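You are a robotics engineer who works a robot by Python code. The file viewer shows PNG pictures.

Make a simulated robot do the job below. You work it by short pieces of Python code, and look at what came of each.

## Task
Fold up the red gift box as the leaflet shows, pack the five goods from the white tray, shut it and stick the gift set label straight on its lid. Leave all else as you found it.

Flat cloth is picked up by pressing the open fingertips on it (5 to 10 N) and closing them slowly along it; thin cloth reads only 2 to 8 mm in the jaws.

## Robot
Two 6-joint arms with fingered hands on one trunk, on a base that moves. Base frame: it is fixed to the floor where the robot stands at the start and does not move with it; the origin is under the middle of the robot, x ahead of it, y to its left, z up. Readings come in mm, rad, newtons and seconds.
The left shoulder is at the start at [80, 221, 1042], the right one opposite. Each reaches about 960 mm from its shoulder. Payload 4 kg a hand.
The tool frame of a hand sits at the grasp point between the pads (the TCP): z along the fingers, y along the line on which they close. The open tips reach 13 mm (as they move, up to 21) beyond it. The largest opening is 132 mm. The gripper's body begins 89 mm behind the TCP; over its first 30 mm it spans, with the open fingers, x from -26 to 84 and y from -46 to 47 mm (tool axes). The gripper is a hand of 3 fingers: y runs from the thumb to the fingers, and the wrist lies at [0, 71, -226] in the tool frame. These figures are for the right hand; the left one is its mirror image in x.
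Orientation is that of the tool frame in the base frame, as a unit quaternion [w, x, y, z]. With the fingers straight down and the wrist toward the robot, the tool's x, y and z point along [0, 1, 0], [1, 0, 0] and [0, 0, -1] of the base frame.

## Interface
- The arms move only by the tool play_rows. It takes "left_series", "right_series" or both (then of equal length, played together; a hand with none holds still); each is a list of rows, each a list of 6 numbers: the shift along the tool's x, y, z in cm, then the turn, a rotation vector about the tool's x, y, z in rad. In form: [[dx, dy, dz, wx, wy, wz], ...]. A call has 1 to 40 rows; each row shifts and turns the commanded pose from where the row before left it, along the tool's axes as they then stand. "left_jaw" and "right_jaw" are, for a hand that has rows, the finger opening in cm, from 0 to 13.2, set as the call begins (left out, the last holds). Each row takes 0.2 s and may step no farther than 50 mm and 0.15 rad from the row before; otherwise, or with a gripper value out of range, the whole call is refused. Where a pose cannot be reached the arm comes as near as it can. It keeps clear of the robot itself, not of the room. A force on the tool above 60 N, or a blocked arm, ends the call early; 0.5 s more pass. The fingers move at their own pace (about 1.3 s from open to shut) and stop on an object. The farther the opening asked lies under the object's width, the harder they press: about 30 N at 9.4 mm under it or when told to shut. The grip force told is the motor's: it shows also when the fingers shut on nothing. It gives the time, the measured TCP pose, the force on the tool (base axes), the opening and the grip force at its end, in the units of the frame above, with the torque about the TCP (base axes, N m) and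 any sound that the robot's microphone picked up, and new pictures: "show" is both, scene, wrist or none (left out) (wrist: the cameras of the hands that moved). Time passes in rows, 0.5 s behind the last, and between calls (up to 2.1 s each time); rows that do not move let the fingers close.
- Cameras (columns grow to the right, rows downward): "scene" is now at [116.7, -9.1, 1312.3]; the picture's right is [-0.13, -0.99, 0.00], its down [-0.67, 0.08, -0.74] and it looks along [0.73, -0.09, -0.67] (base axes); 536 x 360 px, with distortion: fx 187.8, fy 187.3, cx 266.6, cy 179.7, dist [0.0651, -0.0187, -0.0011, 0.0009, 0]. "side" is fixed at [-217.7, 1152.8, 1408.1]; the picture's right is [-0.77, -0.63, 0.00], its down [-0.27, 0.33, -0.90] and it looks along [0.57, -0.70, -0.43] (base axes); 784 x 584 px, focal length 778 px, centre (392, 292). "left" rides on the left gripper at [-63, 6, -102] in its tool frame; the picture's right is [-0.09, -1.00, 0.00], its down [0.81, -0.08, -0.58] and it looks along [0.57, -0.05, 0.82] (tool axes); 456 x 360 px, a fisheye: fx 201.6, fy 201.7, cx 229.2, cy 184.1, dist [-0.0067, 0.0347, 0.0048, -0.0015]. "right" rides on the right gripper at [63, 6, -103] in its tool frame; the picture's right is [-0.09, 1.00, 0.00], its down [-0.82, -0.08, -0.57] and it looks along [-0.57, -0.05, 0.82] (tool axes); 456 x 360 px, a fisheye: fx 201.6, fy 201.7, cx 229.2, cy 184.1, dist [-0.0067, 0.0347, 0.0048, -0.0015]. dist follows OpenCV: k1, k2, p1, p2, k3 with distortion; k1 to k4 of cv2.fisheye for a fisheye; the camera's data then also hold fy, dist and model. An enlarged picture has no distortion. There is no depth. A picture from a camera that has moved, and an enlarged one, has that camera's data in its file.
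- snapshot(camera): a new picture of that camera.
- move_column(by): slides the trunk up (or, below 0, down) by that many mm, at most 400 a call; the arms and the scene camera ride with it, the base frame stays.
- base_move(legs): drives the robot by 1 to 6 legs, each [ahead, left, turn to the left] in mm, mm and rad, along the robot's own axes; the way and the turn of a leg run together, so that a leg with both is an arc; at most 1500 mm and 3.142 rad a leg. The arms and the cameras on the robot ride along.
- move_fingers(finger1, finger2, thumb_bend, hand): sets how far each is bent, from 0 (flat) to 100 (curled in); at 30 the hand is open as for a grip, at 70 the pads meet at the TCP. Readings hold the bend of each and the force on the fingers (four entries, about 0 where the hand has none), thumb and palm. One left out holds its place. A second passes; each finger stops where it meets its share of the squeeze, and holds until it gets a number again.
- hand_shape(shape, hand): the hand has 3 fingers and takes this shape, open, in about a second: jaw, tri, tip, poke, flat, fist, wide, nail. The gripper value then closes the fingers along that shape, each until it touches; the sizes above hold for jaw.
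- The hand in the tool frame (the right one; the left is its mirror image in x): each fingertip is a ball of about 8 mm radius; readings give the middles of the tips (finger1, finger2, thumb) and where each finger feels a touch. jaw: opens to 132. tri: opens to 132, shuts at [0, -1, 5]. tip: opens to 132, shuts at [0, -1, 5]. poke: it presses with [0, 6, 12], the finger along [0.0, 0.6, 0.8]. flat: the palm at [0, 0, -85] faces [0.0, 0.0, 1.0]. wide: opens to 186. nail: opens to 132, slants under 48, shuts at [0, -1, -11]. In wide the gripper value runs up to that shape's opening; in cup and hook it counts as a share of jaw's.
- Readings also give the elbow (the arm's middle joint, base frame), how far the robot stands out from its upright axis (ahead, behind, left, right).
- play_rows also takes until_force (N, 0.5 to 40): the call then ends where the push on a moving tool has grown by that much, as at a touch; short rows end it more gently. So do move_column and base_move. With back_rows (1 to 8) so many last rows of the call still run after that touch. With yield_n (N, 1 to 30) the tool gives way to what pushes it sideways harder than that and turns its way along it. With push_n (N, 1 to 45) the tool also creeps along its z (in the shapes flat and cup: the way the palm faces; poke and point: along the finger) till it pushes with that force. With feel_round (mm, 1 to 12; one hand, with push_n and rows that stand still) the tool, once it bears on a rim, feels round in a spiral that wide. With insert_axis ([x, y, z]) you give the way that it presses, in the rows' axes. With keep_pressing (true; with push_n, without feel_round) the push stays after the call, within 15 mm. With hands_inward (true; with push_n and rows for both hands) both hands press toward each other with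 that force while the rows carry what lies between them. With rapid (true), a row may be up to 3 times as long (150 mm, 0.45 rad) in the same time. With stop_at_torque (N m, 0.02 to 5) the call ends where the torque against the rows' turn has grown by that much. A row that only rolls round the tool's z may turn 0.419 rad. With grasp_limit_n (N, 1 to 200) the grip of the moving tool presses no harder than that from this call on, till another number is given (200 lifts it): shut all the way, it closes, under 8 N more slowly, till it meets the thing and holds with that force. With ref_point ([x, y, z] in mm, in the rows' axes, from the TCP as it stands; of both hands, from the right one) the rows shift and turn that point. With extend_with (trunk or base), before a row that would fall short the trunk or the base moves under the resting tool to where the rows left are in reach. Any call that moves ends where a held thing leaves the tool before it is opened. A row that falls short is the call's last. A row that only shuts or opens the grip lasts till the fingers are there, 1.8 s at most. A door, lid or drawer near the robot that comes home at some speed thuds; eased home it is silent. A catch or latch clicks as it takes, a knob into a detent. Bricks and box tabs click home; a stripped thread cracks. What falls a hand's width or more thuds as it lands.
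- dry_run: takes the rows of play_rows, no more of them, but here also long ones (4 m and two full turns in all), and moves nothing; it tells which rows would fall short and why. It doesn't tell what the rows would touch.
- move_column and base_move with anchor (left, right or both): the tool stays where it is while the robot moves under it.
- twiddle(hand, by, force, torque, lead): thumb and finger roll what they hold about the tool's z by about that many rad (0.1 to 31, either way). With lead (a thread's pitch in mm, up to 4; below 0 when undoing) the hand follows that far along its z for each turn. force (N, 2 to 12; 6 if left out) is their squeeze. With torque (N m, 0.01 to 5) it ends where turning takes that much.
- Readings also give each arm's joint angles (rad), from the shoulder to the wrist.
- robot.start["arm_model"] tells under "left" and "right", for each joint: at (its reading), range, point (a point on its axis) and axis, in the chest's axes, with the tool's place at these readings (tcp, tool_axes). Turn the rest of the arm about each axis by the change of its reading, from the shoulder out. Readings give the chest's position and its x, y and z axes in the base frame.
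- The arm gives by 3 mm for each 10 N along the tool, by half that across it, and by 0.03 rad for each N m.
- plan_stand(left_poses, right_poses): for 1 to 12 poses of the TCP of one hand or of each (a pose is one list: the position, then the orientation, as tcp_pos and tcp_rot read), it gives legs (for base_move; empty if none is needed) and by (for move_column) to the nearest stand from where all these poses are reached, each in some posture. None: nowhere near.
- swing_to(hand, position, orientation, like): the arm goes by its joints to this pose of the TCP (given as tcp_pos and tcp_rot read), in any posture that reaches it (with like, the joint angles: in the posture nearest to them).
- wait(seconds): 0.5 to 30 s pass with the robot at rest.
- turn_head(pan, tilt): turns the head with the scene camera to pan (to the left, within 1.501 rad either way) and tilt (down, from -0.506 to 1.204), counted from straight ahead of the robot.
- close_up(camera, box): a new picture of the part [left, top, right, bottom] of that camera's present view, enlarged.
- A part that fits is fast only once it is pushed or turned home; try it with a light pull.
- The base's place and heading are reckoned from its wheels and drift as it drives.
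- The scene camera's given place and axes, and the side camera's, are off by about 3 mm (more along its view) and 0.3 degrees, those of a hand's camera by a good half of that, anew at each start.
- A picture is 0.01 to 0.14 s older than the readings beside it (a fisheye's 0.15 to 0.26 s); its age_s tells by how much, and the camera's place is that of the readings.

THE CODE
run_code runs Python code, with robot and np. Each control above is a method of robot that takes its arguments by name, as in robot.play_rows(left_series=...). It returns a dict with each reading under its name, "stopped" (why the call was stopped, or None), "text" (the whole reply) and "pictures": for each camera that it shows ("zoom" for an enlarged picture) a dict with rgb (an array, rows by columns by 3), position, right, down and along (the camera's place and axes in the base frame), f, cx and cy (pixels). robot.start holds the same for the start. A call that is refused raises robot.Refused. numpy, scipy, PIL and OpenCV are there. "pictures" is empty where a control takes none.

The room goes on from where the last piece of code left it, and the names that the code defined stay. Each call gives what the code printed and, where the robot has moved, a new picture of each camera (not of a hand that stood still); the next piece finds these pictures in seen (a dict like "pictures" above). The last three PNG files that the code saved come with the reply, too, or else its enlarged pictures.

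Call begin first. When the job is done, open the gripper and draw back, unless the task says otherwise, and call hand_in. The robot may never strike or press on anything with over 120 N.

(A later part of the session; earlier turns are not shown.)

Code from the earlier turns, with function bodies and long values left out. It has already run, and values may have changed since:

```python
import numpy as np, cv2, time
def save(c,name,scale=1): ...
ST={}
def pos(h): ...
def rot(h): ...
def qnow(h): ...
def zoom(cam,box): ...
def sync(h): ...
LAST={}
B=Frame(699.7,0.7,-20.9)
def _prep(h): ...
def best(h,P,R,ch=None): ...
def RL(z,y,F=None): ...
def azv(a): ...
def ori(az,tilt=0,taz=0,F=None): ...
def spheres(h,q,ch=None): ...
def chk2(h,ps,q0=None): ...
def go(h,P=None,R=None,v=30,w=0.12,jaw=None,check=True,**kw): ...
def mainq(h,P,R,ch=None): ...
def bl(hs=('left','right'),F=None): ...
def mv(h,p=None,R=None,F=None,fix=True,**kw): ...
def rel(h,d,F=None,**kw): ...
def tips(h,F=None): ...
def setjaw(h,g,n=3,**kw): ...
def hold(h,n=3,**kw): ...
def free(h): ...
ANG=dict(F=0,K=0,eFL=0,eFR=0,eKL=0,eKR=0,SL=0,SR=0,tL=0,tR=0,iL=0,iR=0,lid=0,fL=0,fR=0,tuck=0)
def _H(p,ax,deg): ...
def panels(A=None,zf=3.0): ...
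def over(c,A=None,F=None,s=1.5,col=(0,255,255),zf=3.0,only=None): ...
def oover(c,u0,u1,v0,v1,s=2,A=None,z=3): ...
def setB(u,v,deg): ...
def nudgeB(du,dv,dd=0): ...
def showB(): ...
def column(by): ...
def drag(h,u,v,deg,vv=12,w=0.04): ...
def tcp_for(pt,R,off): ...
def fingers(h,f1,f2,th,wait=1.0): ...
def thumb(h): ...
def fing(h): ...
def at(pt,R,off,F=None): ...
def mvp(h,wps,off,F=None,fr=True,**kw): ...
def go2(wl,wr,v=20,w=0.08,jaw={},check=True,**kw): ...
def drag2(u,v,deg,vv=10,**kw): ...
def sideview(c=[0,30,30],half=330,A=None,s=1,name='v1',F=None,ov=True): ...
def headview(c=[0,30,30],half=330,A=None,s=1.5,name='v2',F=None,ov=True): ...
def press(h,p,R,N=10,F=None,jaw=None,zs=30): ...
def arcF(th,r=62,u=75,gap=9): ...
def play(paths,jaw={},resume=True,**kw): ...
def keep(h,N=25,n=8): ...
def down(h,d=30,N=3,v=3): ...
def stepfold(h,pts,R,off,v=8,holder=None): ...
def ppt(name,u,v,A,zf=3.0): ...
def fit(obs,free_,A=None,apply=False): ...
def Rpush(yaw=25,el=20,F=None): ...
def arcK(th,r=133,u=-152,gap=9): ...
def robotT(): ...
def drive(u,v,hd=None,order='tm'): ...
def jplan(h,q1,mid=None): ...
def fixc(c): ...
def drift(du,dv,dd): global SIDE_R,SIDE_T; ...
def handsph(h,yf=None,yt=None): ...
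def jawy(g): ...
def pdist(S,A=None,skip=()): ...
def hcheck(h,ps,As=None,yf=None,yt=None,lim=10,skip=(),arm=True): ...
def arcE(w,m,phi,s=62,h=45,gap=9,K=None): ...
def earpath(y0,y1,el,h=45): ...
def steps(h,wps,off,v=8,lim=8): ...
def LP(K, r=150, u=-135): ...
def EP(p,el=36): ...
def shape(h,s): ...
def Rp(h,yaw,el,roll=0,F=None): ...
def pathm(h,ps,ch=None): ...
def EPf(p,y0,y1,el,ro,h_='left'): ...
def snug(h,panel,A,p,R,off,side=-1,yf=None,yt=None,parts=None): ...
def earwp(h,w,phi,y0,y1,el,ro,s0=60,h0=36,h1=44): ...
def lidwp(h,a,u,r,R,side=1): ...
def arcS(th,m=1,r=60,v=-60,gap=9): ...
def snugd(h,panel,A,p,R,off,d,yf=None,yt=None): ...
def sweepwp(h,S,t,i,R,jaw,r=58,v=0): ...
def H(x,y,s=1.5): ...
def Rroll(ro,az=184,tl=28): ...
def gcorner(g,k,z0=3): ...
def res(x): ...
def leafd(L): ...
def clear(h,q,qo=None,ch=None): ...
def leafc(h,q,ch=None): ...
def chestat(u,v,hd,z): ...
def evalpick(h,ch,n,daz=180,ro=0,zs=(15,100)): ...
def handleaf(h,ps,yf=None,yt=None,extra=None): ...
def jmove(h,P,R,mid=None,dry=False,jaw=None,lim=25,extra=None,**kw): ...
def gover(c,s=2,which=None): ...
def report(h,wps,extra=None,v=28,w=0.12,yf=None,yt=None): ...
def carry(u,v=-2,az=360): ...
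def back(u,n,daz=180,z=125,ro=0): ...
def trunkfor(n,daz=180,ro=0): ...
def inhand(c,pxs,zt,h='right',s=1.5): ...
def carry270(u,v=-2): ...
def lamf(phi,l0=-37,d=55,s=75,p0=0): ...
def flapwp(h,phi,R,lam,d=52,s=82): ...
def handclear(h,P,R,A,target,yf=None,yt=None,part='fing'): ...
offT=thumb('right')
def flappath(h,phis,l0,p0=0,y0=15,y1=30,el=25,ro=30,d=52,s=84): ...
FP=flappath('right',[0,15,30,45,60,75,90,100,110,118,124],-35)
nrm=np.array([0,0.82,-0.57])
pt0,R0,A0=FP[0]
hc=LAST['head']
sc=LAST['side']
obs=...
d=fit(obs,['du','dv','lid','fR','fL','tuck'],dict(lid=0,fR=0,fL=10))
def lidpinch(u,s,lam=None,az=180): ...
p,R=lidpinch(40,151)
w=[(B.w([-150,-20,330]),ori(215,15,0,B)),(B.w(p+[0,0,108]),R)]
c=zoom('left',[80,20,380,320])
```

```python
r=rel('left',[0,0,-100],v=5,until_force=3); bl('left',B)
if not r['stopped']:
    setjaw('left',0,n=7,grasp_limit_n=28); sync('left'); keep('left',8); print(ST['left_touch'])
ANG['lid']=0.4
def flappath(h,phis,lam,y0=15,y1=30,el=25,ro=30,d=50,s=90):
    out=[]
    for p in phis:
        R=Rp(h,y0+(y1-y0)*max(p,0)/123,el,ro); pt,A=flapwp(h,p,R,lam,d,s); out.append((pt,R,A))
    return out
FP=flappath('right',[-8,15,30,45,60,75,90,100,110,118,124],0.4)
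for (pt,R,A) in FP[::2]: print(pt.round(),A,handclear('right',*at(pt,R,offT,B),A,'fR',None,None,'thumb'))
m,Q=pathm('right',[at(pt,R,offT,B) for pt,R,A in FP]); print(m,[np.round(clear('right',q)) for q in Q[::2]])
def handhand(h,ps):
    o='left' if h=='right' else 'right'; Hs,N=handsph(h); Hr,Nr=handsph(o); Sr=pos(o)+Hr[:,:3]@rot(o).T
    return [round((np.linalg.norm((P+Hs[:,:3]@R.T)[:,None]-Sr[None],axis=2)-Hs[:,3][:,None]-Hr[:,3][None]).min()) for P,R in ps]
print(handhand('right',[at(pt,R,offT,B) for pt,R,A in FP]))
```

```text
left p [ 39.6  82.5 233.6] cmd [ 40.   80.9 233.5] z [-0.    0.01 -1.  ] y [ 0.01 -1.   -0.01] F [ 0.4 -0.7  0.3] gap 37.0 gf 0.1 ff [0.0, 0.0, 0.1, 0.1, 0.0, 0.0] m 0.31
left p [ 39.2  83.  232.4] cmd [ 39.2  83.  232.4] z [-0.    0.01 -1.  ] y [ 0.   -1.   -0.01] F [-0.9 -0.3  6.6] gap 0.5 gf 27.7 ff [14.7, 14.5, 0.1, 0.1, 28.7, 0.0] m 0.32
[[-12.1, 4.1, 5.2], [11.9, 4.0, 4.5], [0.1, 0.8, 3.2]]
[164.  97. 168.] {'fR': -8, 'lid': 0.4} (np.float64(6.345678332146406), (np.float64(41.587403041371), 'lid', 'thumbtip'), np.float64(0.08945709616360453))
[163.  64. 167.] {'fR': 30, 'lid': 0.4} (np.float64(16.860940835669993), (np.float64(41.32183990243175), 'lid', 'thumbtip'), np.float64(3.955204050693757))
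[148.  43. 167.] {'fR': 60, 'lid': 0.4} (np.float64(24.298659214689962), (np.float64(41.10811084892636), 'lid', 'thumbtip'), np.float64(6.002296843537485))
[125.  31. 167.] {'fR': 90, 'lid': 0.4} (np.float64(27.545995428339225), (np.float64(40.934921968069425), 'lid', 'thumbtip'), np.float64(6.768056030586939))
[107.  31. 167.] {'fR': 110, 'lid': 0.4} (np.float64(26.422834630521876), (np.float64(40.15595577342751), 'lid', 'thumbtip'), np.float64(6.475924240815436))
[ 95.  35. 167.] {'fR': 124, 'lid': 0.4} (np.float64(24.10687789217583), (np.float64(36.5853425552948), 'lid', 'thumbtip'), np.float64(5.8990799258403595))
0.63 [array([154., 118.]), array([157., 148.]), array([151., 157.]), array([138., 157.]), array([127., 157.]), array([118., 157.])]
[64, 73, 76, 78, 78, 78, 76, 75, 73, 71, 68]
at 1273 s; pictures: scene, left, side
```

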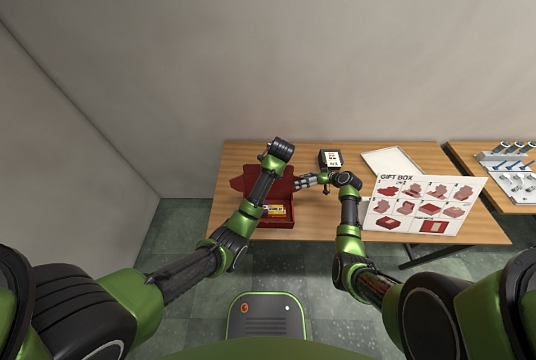

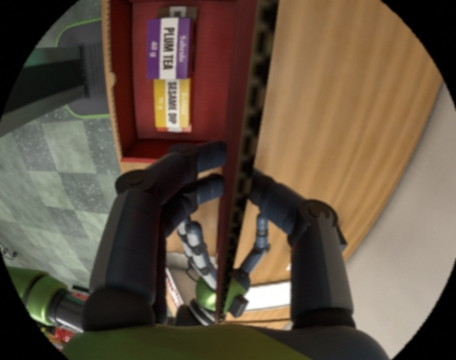

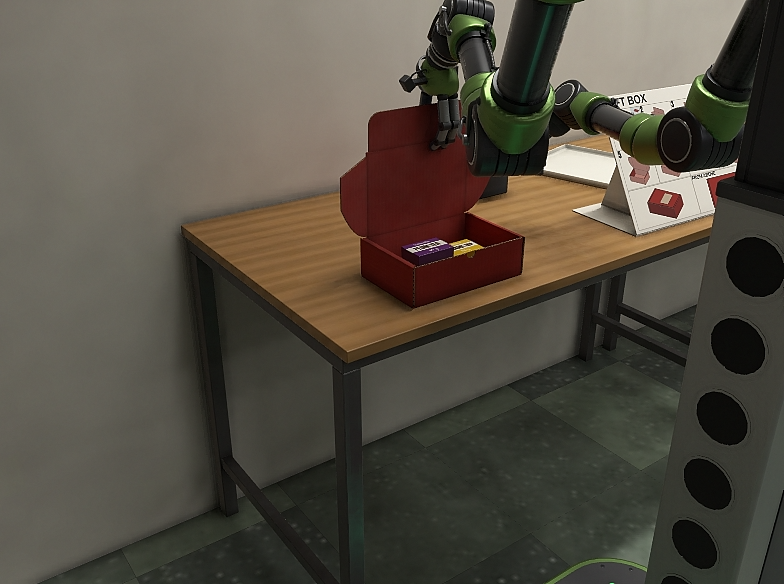

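```python
free('right')
ok=steps('right',[(A['fR'],(pt,R)) for pt,R,A in FP[0:9]],offT,lim=7)
A=FP[8][2]; c=zoom('right',[80,0,380,300]); save(over(c,A,s=1.5),'v1')
if ok:
    mvp('right',[(pt,R) for pt,R,A in FP[7:3:-1]],offT,B,v=8,fr=False); hold('right',3)
    A=dict(fR=85); headview([60,40,130],170,A); c=zoom('left',[80,20,380,320]); save(over(c,A,s=1.5),'v3')
```

```text
-8 F [ 0.2 -0.2 -0.2] [0.0, 0.0, 0.1, 0.0, 0.0, 0.0] at [161.7  96.9 167. ] | other [-0.7 -0.5  8.1]
15 F [ 0.3  1.8 -0.4] [0.0, 0.0, 0.0, 0.1, 1.9, 0.0] at [165.7  77.1 168. ] | other [-0.7 -2.2  8.3]
30 F [ 1.4  2.  -0.2] [0.0, 0.0, 0.1, 0.1, 1.7, 0.0] at [163.3  63.8 169.9] | other [-0.4 -1.7  8.1]
45 F [1.5 1.5 0.2] [0.0, 0.1, 0.0, 0.0, 1.7, 0.1] at [155.6  52.4 168.3] | other [-1.8 -0.6  8.5]
60 F [1.6 0.4 0.1] [0.0, 0.0, 0.0, 0.1, 1.7, 0.0] at [148.5  42.  168. ] | other [-0.8 -0.1  7.9]
75 F [1.3 0.5 0.3] [0.0, 0.0, 0.0, 0.0, 2.0, 0.0] at [137.6  34.  167.6] | other [-1.3 -0.1  9.2]
90 F [ 1.9 -0.1 -0. ] [0.1, 0.1, 0.0, 0.0, 1.9, 0.0] at [125.   32.2 166.4] | other [-2.2 -0.8  8.6]
100 F [ 1.8 -0.2  0.2] [0.1, 0.0, 0.1, 0.0, 2.0, 0.1] at [117.1  29.  167.9] | other [-1.2 -1.4  7.2]
110 F [ 1.7 -0.6  0.1] [0.0, 0.0, 0.0, 0.0, 1.9, 0.0] at [107.5  30.4 168.3] | other [-0.7  0.1  7.9]
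at 1299 s; pictures: scene, right, side, v1.png, v2.png, v3.png
```

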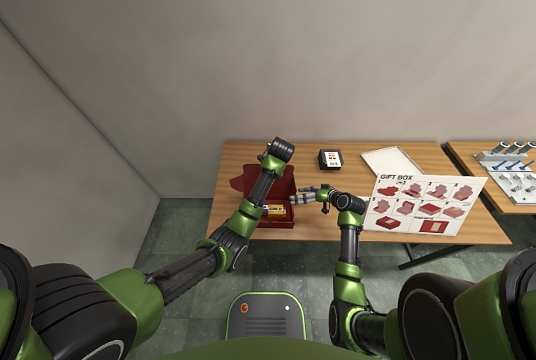

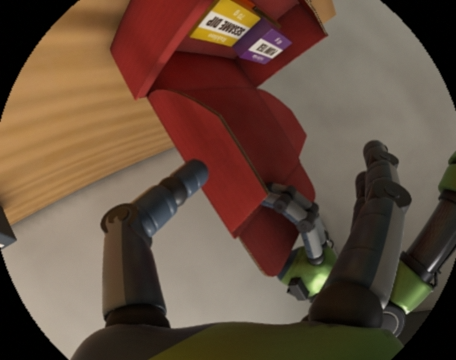

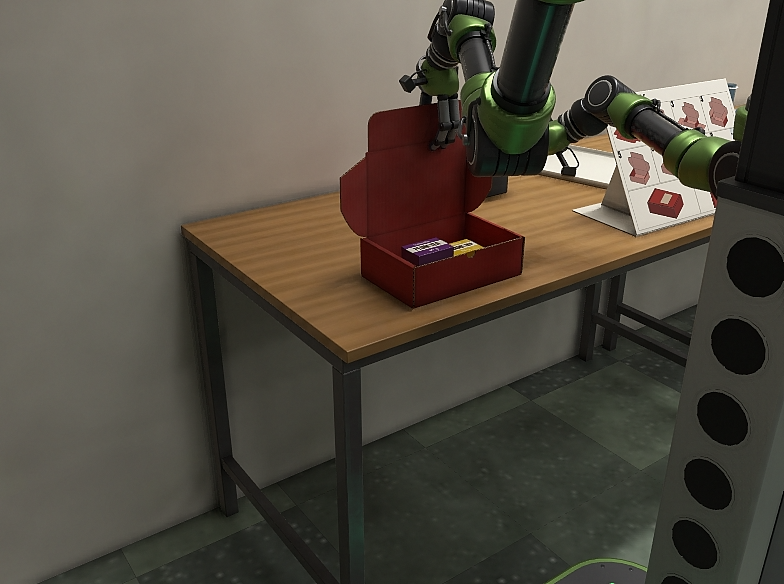

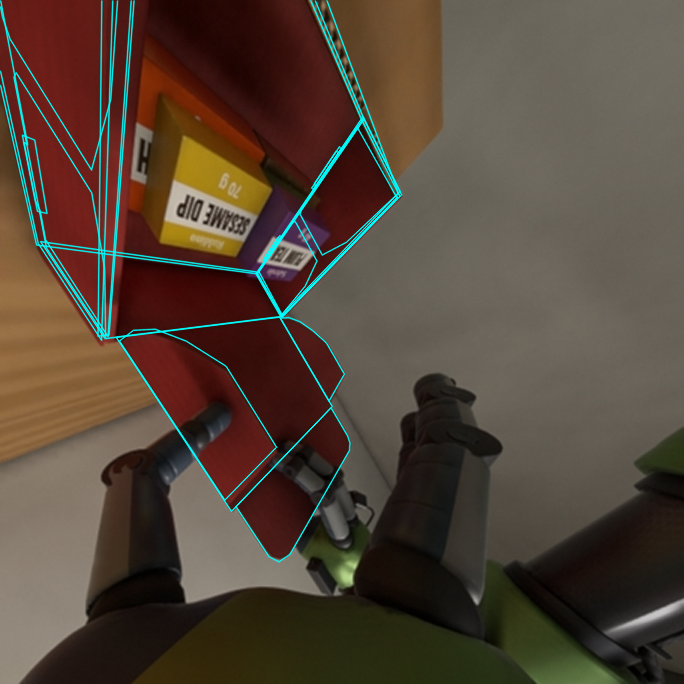

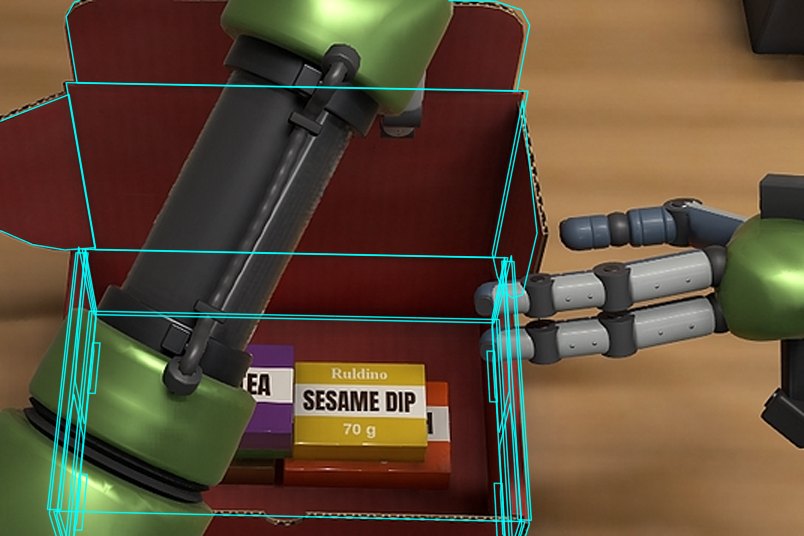

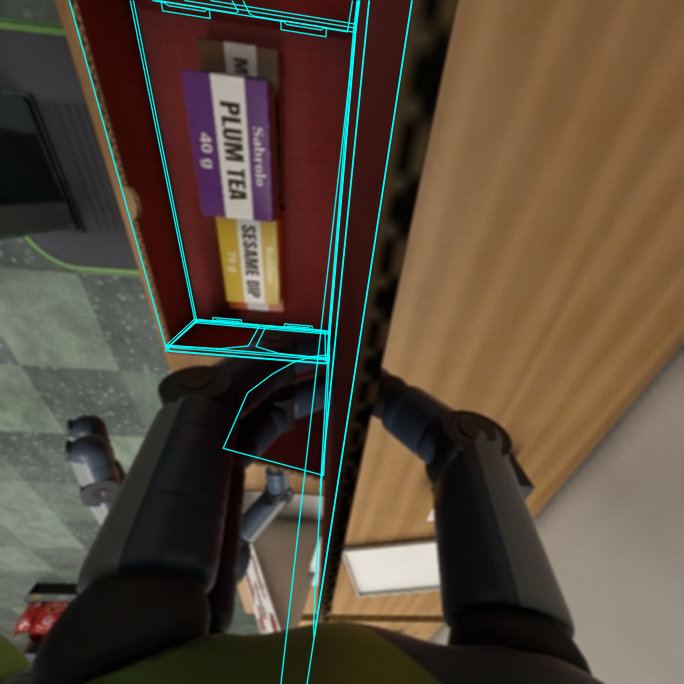

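```python
hc=LAST['head']
d=fit([(hc,H(547,232),'fR',(181,287,1.5)),(hc,H(527,91),'lid',(115.5,318,1.5))],['fR','du'],dict(fR=80))
FP=flappath('right',[60,80,100,112,120,125],0.4)
mvp('right',[(pt,R) for pt,R,A in FP],offT,B,v=8,fr=False); hold('right',4); bl(F=B); print(B.l(pos('right')+rot('right')@thumb('right')).round(1),FP[-1][0].round(1))
mvp('right',[(pt,R) for pt,R,A in FP[::-1][1:]],offT,B,v=8,fr=False); hold('right',3)
A=dict(fR=93); headview([60,40,130],170,A); c=zoom('right',[80,0,380,300]); save(over(c,A,s=1.5),'v1')
```

```text
{'fR': 81.6, 'du': -0.2} res mm [-0.  -0.1  0.  -1.4]
left p [ 38.2  82.8 232.1] cmd [ 39.2  83.  232.4] z [-0.    0.01 -1.  ] y [ 0.01 -1.   -0.01] F [-0.9  0.5  7.9] gap 0.4 gf 28.1 ff [14.8, 13.9, 0.0, 0.0, 29.1, 0.0] m 0.32
right p [ 84.9  18.  181.5] cmd [ 83.1  19.3 179.5] z [-0.78  0.46 -0.42] y [-0.62 -0.64  0.46] F [ 2.  -1.2 -0.1] gap 98.8 gf 1.1 ff [0.0, 0.0, 0.0, 0.0, 1.8, 0.0] m 0.62
[ 93.9  34.2 169.9] [ 94.2  35.3 167.2]
at 1306 s; pictures: scene, side, v2.png, v1.png
```

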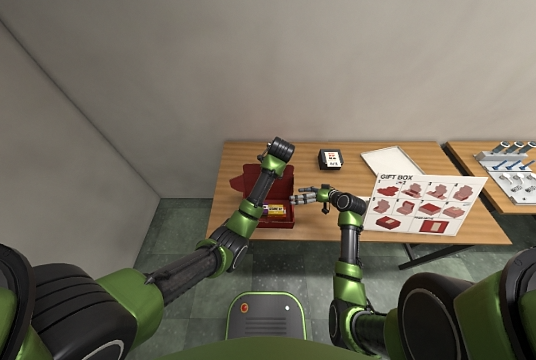

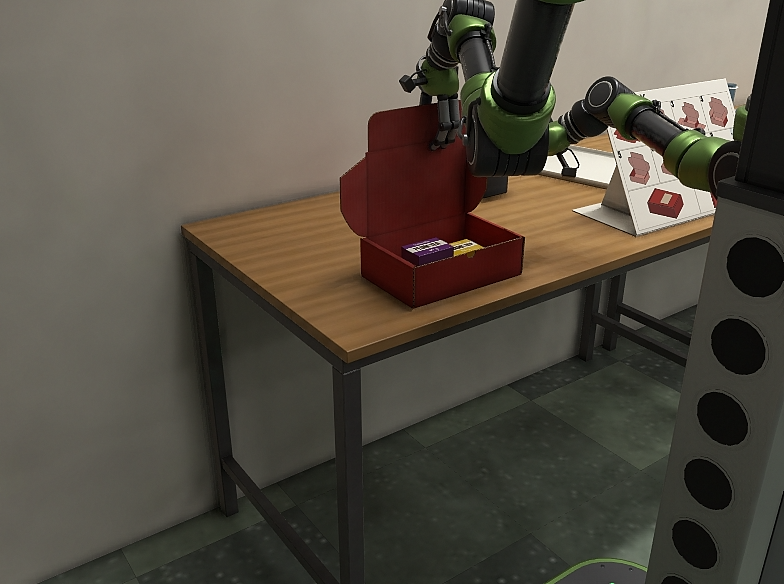

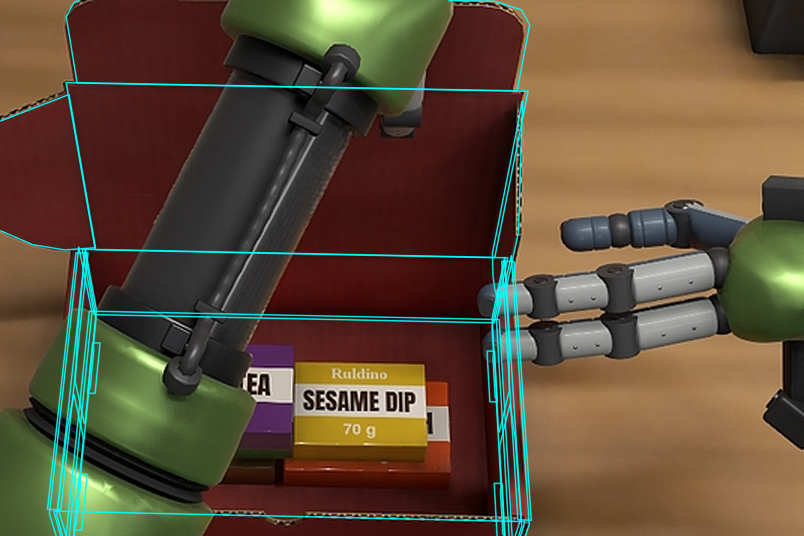

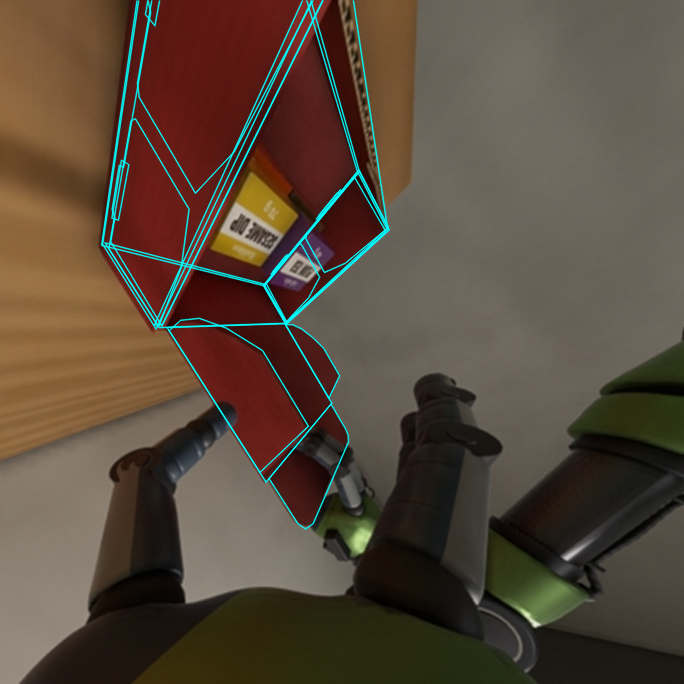

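```python
ANG['fR']=93
mvp('right',[([215,10,200],FP[0][1])],offT,B,v=20)
sync('left'); rel('left',[0,0,2]); setjaw('left',36,n=5); rel('left',[0,0,102],v=15)
mv('left',[([-120,30,345],ori(195,8,0,B)),([-260,-10,280],ori(215,20,0,B))],F=B)
fingers('left',12,12,62); offTL=thumb('left'); print(offTL)
p,R=lidpinch(-40,151)
w=[(B.w([200,0,300]),ori(150,25,60,B)),(B.w([110,40,350]),ori(168,10,40,B)),(B.w(p+[0,0,108]),R)]; c,hl,w_,ge=report('right',w)
if c['e']<0.01 and c['jump']<0.5 and c['arm']>20 and min(d for d,_,_ in w_.values())>12:
    free('right'); go('right',w,jaw=36); hold('right',2); mv('right',p+[0,0,100],R,F=B,v=5); bl('right',B)
    c=zoom('right',[80,20,380,320]); save(over(c,s=1.5),'v1')
```

```text
[  0.5 -22.    4.3]
  near: {'tuck': (27, 'thumbtip', 14)}
17 {'e': 0.0, 'm': 0.25, 'jump': 0.09, 'arm': 141, 'room': 148, 'q': array([-0.5 ,  0.62,  0.  ,  1.67, -0.33, -1.65, -2.76])} hand-leaf 151 good-box 999
right p [-41.2  83.8 332.3] cmd [-40.   80.9 333.5] z [ 0.    0.01 -1.  ] y [-0.   -1.   -0.01] F [-0.6  0.5  0.2] gap 37.0 gf 0.2 ff [0.1, 0.1, 0.0, 0.0, 0.1, 0.0] m 0.25
at 1325 s; pictures: scene, right, left, side, v1.png
```

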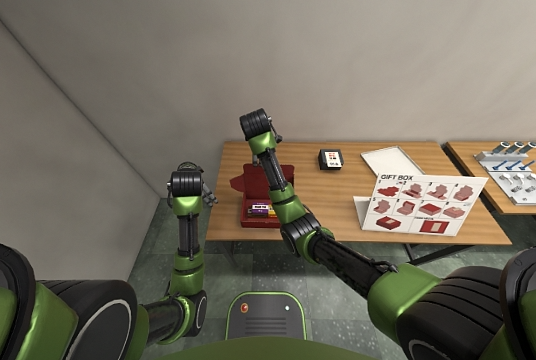

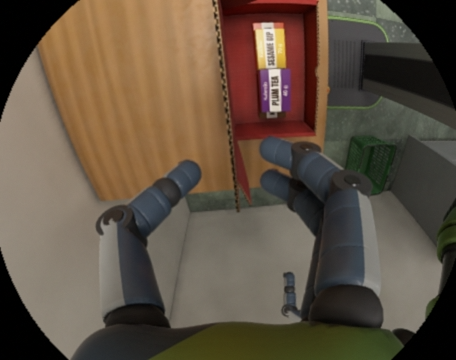

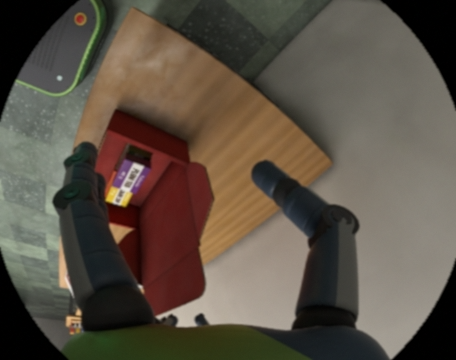

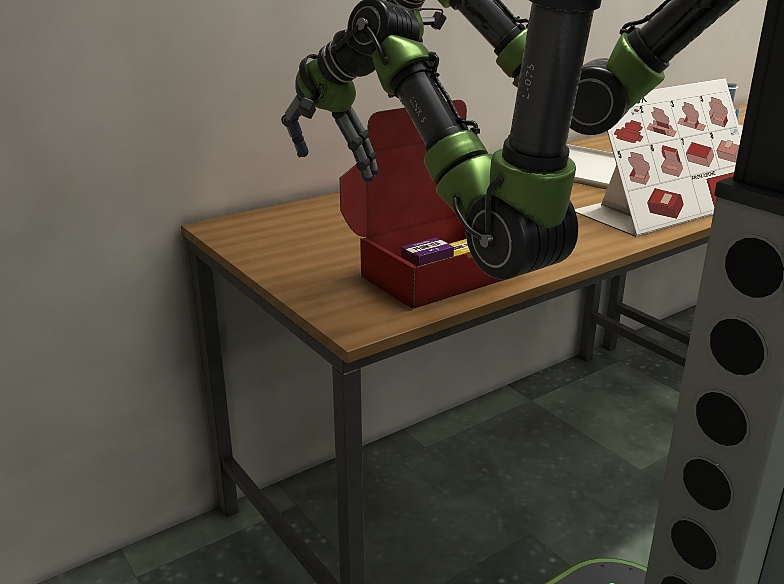

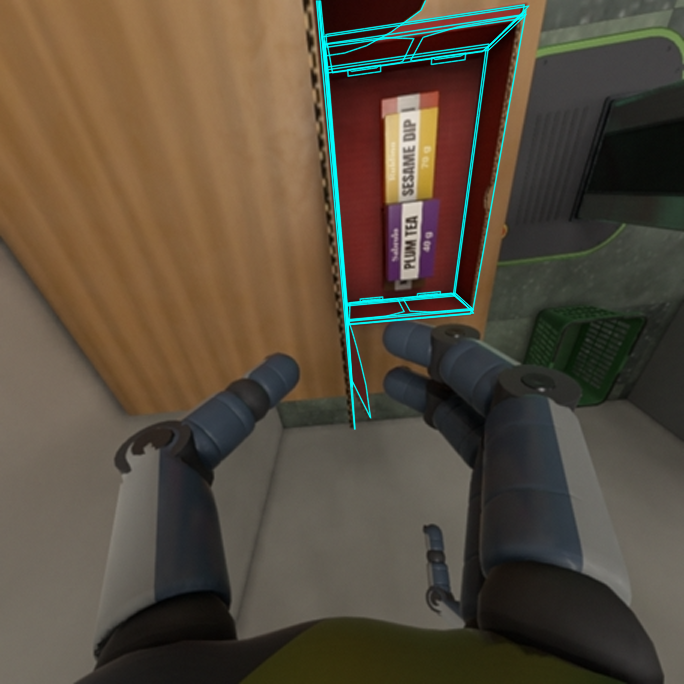

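```python
r=rel('right',[0,0,-100],v=5,until_force=3); bl('right',B)
if not r['stopped']:
    setjaw('right',0,n=7,grasp_limit_n=28); sync('right'); keep('right',8)
    FPL=flappath('left',[2,30,45,60,75,90,100,110,118,125],0.4)
    m,Q=pathm('left',[at(pt,R,offTL,B) for pt,R,A in FPL]); print(m,Q[0],qnow('left'),handhand('left',[at(pt,R,offTL,B) for pt,R,A in FPL]))
    pt,R,A=FPL[0]
    jmove('left',*at(pt+[-58,0,25],R,offTL,B),lim=12)
    mvp('left',[(pt+[-45,4,0],R),(pt,R)],offTL,B,v=12); hold('left',2); bl(F=B)
    c=zoom('left',[80,0,380,300]); save(over(c,s=1.5),'v1'); headview([-60,40,130],170)
```

```text
right p [-40.   81.7 231. ] cmd [-40.   80.9 233.5] z [-0.    0.01 -1.  ] y [-0.   -1.   -0.01] F [0.4 0.4 0.1] gap 37.0 gf 0.1 ff [0.0, 0.0, 0.1, 0.0, 0.1, 0.0] m 0.33
right p [-39.5  83.2 229. ] cmd [-39.5  83.2 229. ] z [-0.    0.01 -1.  ] y [-0.   -1.   -0.01] F [ 0.3 -0.3  6.2] gap 2.0 gf 27.9 ff [14.4, 14.7, 0.1, 0.1, 28.8, 0.0] m 0.33
0.64 [ 0.232  0.15   0.     1.591  0.667 -1.104 -2.358] [-0.003 -0.005  0.     2.295 -0.37  -1.353 -2.581] [70, 76, 78, 78, 78, 76, 75, 73, 71, 67]
left 11 rows; clear arm 127 room 185 tcp range [ 41. 136. 196.] [ 83. 207. 260.]
{'e': 0.0, 'm': 0.34, 'jump': 0.11, 'arm': 128, 'room': 185, 'q': array([ 0.36,  0.2 ,  0.  ,  1.59,  0.72, -1.23, -2.42])} hand-leaf 617
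  near: {'fL': (33, 'thumbtip', 7)}
left p [-157.8   70.5  177.8] cmd [-160.2   70.1  178.9] z [ 0.87  0.24 -0.42] y [ 0.43 -0.78  0.46] F [0.1 0.1 0.3] gap 100.2 gf 0.1 ff [0.1, 0.0, 0.0, 0.1, 0.0, 0.1] m 0.65
right p [-39.5  83.1 229. ] cmd [-39.5  83.2 229. ] z [-0.    0.01 -1.  ] y [-0.   -1.   -0.01] F [ 0.6 -0.6  8. ] gap 2.0 gf 27.7 ff [14.0, 15.1, 0.0, 0.0, 28.9, 0.1] m 0.33
at 1341 s; pictures: scene, right, left, side, v1.png, v2.png
```

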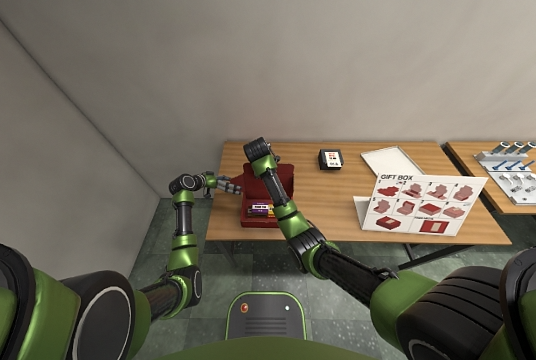

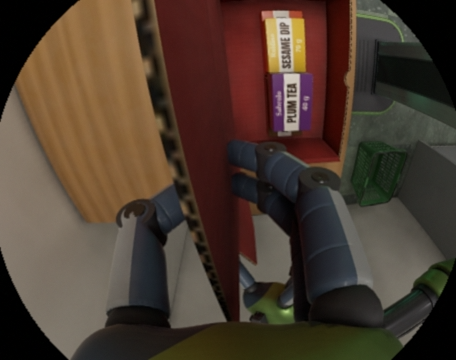

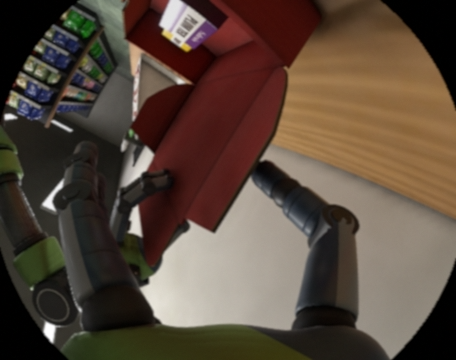

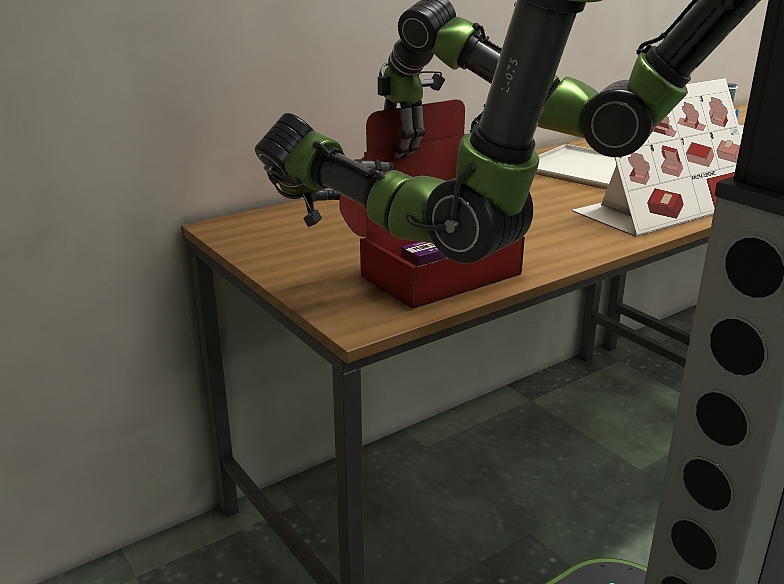

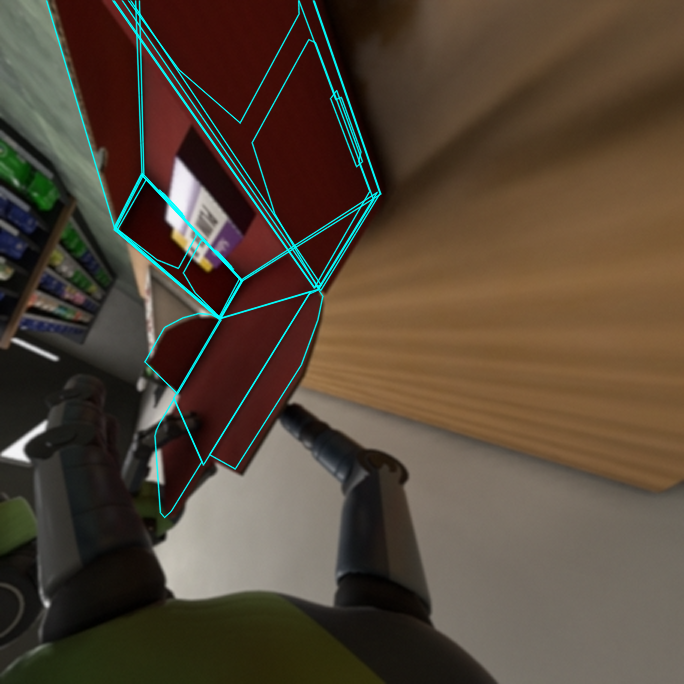

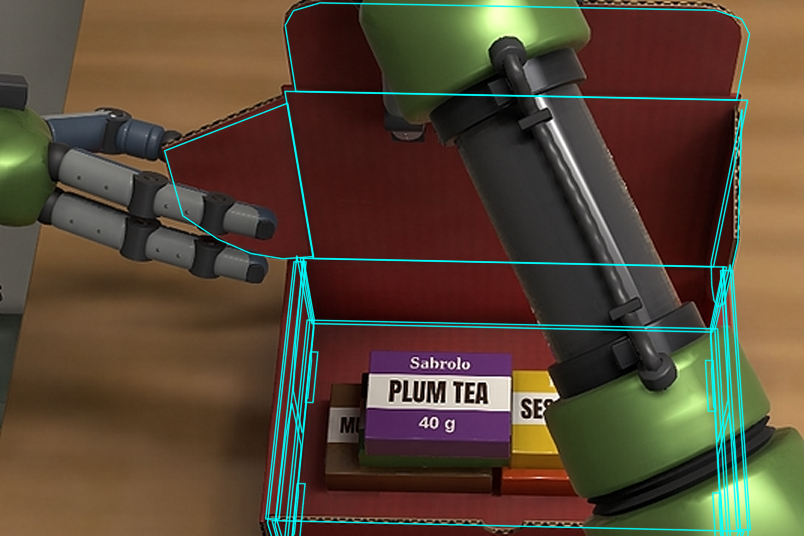

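```python
FPL=flappath('left',[2,30,45,60,75,90,100,110,120],-0.5)
ok=steps('left',[(A['fL'],(pt,R)) for pt,R,A in FPL[1:]],offTL,lim=7); print(FPL[-1][0])
if ok:
    mvp('left',[(pt,R) for pt,R,A in FPL[7:2:-1]],offTL,B,v=8,fr=False); hold('left',3)
    A=dict(fL=90,lid=-0.5); headview([-40,40,130],170,A); c=zoom('left',[80,0,380,300]); save(over(c,A,s=1.5),'v1')
```

```text
30 F [-0.8  2.1 -0.1] [0.0, 0.1, 0.0, 0.0, 2.0, 0.0] at [-160.6   64.9  167.6] | other [ 3.  -0.5  9.1]
45 F [-1.2  1.3 -0.3] [0.0, 0.0, 0.0, 0.0, 2.0, 0.1] at [-154.5   55.   166.5] | other [ 1.7 -0.5  8.3]
60 F [-1.3  2.1 -0.5] [0.0, 0.0, 0.0, 0.0, 2.5, 0.0] at [-145.4   44.2  167.5] | other [ 1.3 -1.2  9.2]
75 F [-2.1  1.9 -0.2] [0.1, 0.0, 0.1, 0.1, 2.2, 0.0] at [-134.3   38.4  167.2] | other [ 0.8 -1.8  8.9]
90 F [-2.3  1.1 -0.2] [0.0, 0.0, 0.0, 0.0, 2.1, 0.0] at [-122.9   33.3  168.8] | other [ 1.3 -0.9  8.4]
100 F [-2.6  0.3 -0.9] [0.0, 0.0, 0.0, 0.0, 2.2, 0.0] at [-113.3   32.7  169.1] | other [1.1 0.6 7.6]
110 F [-2.5 -0.3  0. ] [0.0, 0.0, 0.0, 0.1, 2.2, 0.0] at [-103.7   32.3  167.9] | other [1.2 0.  8.3]
120 F [-2.8 -0.9  0. ] [0.0, 0.1, 0.0, 0.0, 2.4, 0.0] at [-95.4  34.8 168.1] | other [0.5 0.5 8.8]
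[-98.294  34.986 167.914]
at 1359 s; pictures: scene, left, side, v2.png, v1.png
```

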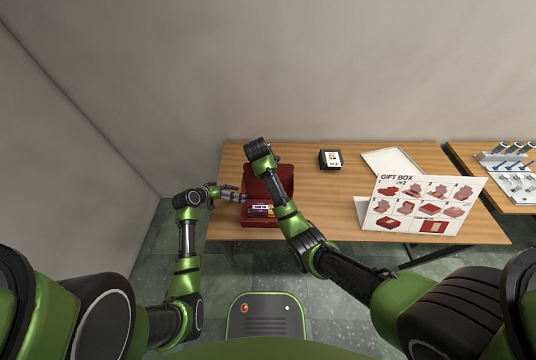

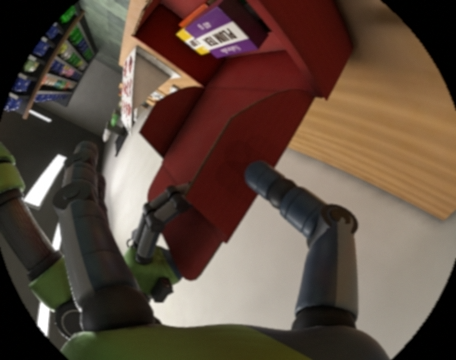

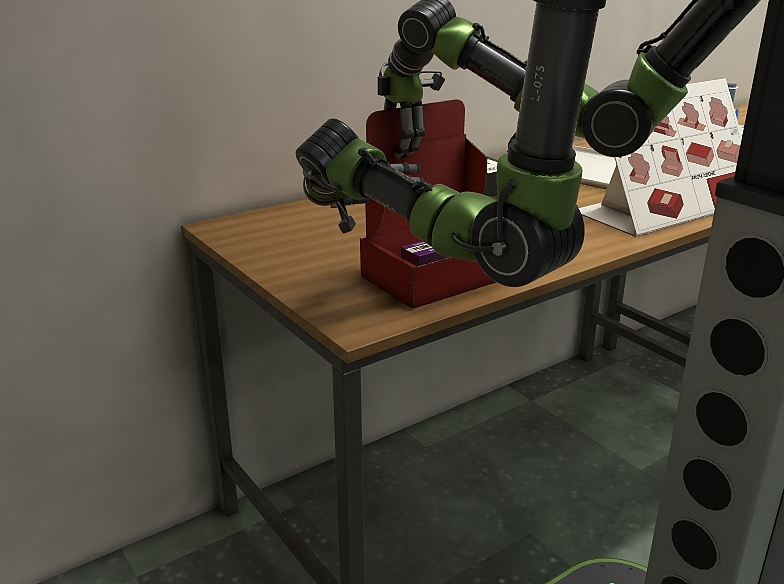

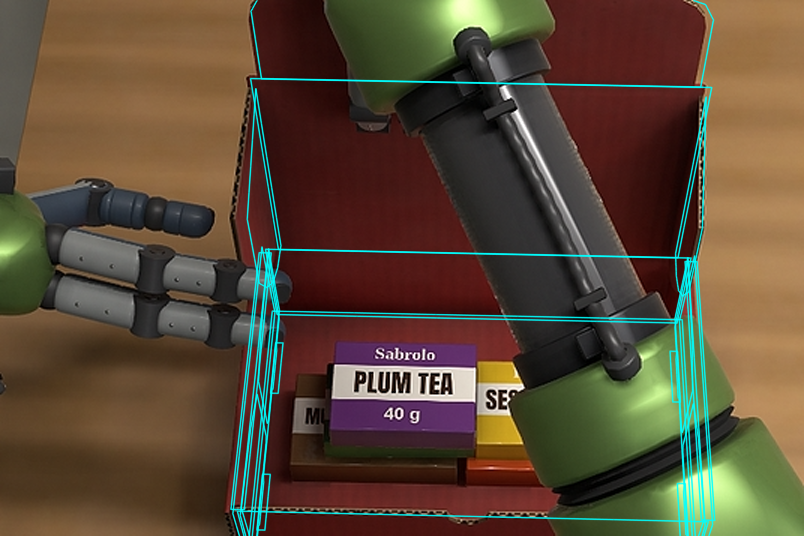

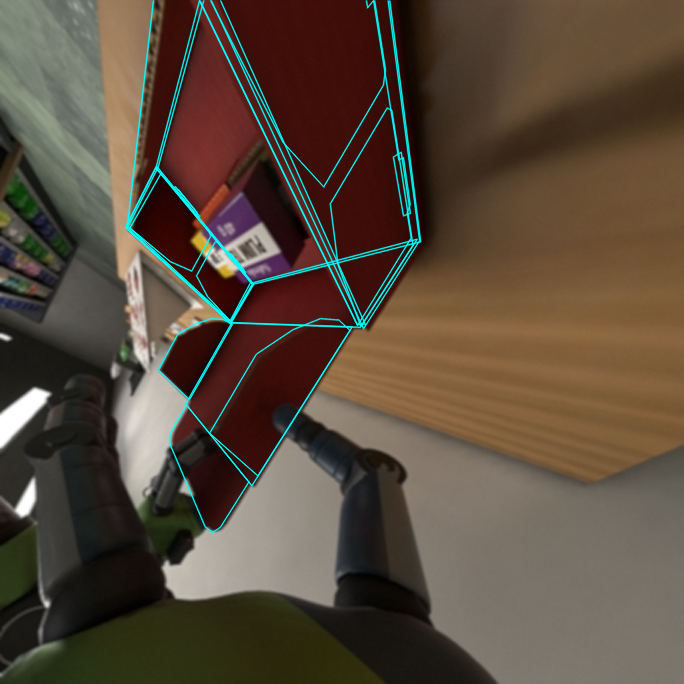

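```python
hc=LAST['head']; ANG['lid']=-0.5
d=fit([(hc,H(232,217),'fL',(-181,287,1.5)),(hc,H(247,78),'lid',(-115.5,318,1.5))],['fL','du'],dict(fL=85))
FPL=flappath('left',[60,80,100,115,123,129],-0.5); print(handhand('left',[at(pt,R,offTL,B) for pt,R,A in FPL]))
mvp('left',[(pt,R) for pt,R,A in FPL],offTL,B,v=8,fr=False); hold('left',4); print(B.l(pos('left')+rot('left')@thumb('left')).round(1),FPL[-1][0].round(1))
mvp('left',[(pt,R) for pt,R,A in FPL[::-1][1:]],offTL,B,v=8,fr=False); hold('left',3)
A=dict(fL=93); headview([-40,40,130],170,A); c=zoom('left',[80,0,380,300]); save(over(c,A,s=1.5),'v1')
```

```text
{'fL': 86.3, 'du': -1.6} res mm [-0.   0.6  0.1 -1.2]
[77, 76, 73, 70, 67, 64]
[-88.3  35.1 172.3] [-91.   38.3 167.9]
at 1366 s; pictures: scene, side, v2.png, v1.png
```

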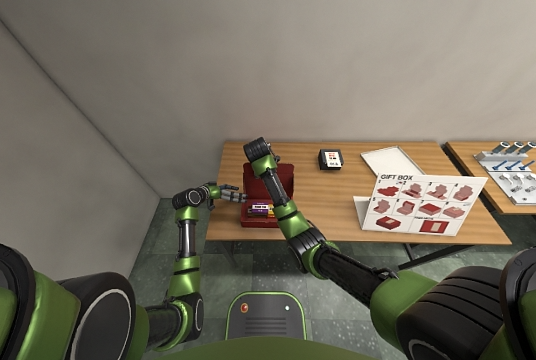

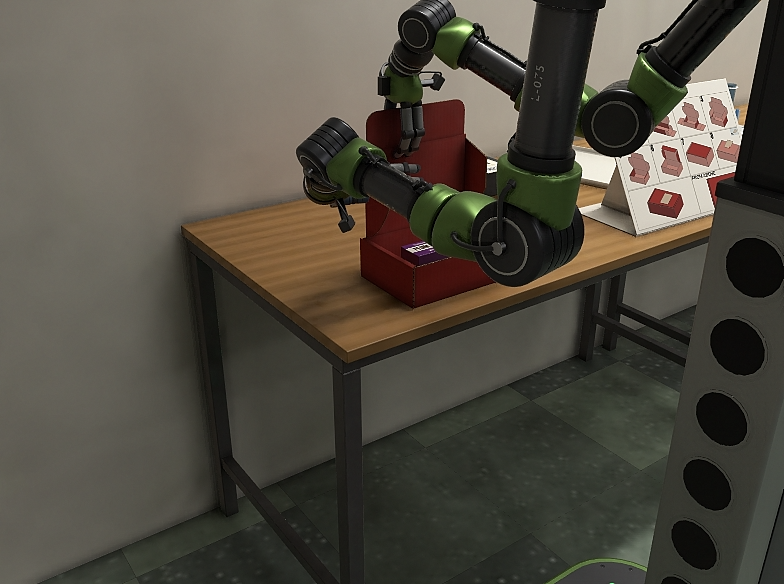

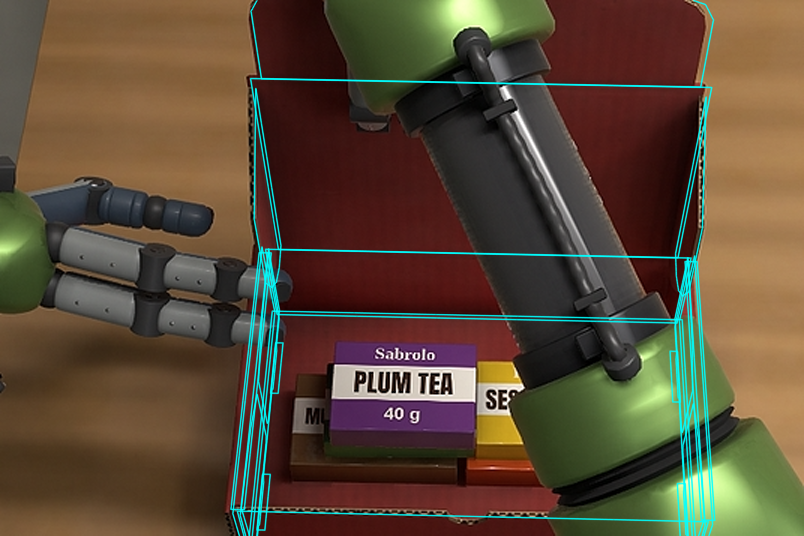

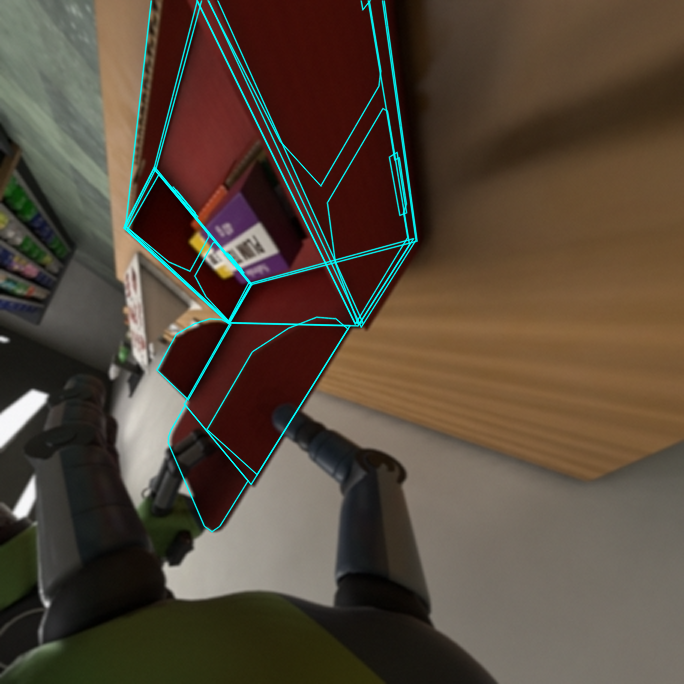

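```python
ANG['fL']=94.5
mvp('left',[([-215,-10,200],FPL[0][1])],offTL,B,v=20)
def tuckpath(u,taus,lam,az=178,p0=0,p1=10,r=52):
    out=[]
    for t in taus:
        A=dict(tuck=t,lid=lam); out.append((ppt('tuck',u,318+r,A,1.5-9),ori(az,p0+(p1-p0)*max(t,0)/100,0,B),A))
    return out
def hh(h1,P1,R1,h2,P2,R2,a1=(None,None),a2=(None,None)):
    A_,_=handsph(h1,*a1); B_,_=handsph(h2,*a2); return (np.linalg.norm((P1+A_[:,:3]@R1.T)[:,None]-(P2+B_[:,:3]@R2.T)[None],axis=2)-A_[:,3][:,None]-B_[:,3][None]).min()
FLAT['left']=True; res_=[]; offF=np.array([0,27,16.])
for u in (0,20):
  TP=tuckpath(u,[0,35,70,100],0); pr=[at(pt,R,offT,B) for pt,R,A in TP]; mr,Qr=pathm('right',pr)
  for yaw in (55,65,75):
    for el in (5,15):
      for ro in (90,60,30,0):
        R=Rp('left',yaw,el,ro); pt=snug('left','lid',dict(lid=0),[u,73,186],R,offF,side=1); P=B.w(pt)-R@offF
        m,Q=pathm('left',[(P,R)])
        if Q is None: continue
        Hs,N=handsph('left'); S=np.c_[B.l(P+Hs[:,:3]@R.T),Hs[:,3]]; D=pdist(S,dict(lid=0,tuck=100)); oth=min((round(d),k,N[i]) for k,(d,i) in D.items() if k!='lid')
        res_.append((u,yaw,el,ro,m,mr,oth,round(min(hh('left',P,R,'right',*x,a2=(84,-23)) for x in pr)),round(min(clear('left',Q[0],q)[0] for q in Qr)),Q[0].round(1)))
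FLAT['left']=False
res_.sort(key=lambda t:-min(t[4]*60,t[6][0],t[7],t[8]))
for r in res_[:14]: print(r)
print(qnow('left'))
```

```text
(0, 55, 5, 90, 0.85, 0.25, (13, 'tuck', 'fing1'), 24, 103, array([-0.3, -0.1,  0. ,  1.7,  0.3, -0.9, -0.5]))
(20, 55, 5, 90, 0.87, 0.22, (13, 'tuck', 'fing1'), 24, 103, array([-0.3, -0.1,  0. ,  1.7,  0.3, -0.9, -0.4]))
(0, 65, 5, 90, 0.83, 0.25, (12, 'tuck', 'fing1'), 20, 94, array([-0.4, -0.1,  0. ,  1.7,  0.1, -0.8, -0.1]))
(20, 65, 5, 90, 0.85, 0.22, (12, 'tuck', 'fing1'), 20, 94, array([-0.4, -0.1,  0. ,  1.7,  0. , -0.8, -0. ]))
(20, 65, 5, 0, 0.9, 0.22, (11, 'tuck', 'fing0'), 19, 75, array([-0.6, -0.1,  0. ,  1.6, -1.6, -0.8,  0. ]))
(0, 65, 5, 0, 0.85, 0.25, (10, 'fL', 'thumb0'), 19, 75, array([-0.5, -0.1,  0. ,  1.6, -1.6, -0.7,  0. ]))
(0, 55, 5, 60, 0.8, 0.25, (8, 'tuck', 'fing0'), 27, 103, array([-0.3, -0.1,  0. ,  1.7, -0.1, -0.7, -0.5]))
(0, 65, 5, 60, 0.85, 0.25, (8, 'tuck', 'fing0'), 23, 93, array([-0.4, -0.1,  0. ,  1.7, -0.5, -0.8, -0.1]))
(20, 55, 5, 60, 0.81, 0.22, (8, 'tuck', 'fing0'), 27, 103, array([-0.4, -0.1,  0. ,  1.7, -0.2, -0.7, -0.4]))
(20, 65, 5, 60, 0.87, 0.22, (8, 'tuck', 'fing0'), 23, 87, array([-0.5, -0.1,  0. ,  1.7, -0.5, -0.8, -0. ]))
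(0, 65, 5, 30, 0.86, 0.25, (7, 'tuck', 'fing0'), 19, 91, array([-0.5, -0.1,  0. ,  1.7, -1. , -0.8, -0.1]))
(0, 75, 5, 60, 0.88, 0.25, (8, 'tuck', 'fing0'), 7, 61, array([-0.6, -0.1,  0. ,  1.7, -0.7, -0.9,  0.2]))
(0, 75, 5, 30, 0.94, 0.25, (7, 'tuck', 'fing0'), 8, 61, array([-0.6, -0.1,  0. ,  1.6, -1.1, -1. ,  0.1]))
(20, 55, 5, 30, 0.66, 0.22, (7, 'tuck', 'fing0'), 22, 103, array([-0.4, -0.1,  0. ,  1.7, -0.8, -0.6, -0.3]))
[ 0.412 -0.12   0.     1.993  0.665 -1.239 -2.32 ]
at 1367 s; pictures: scene, left, side
```

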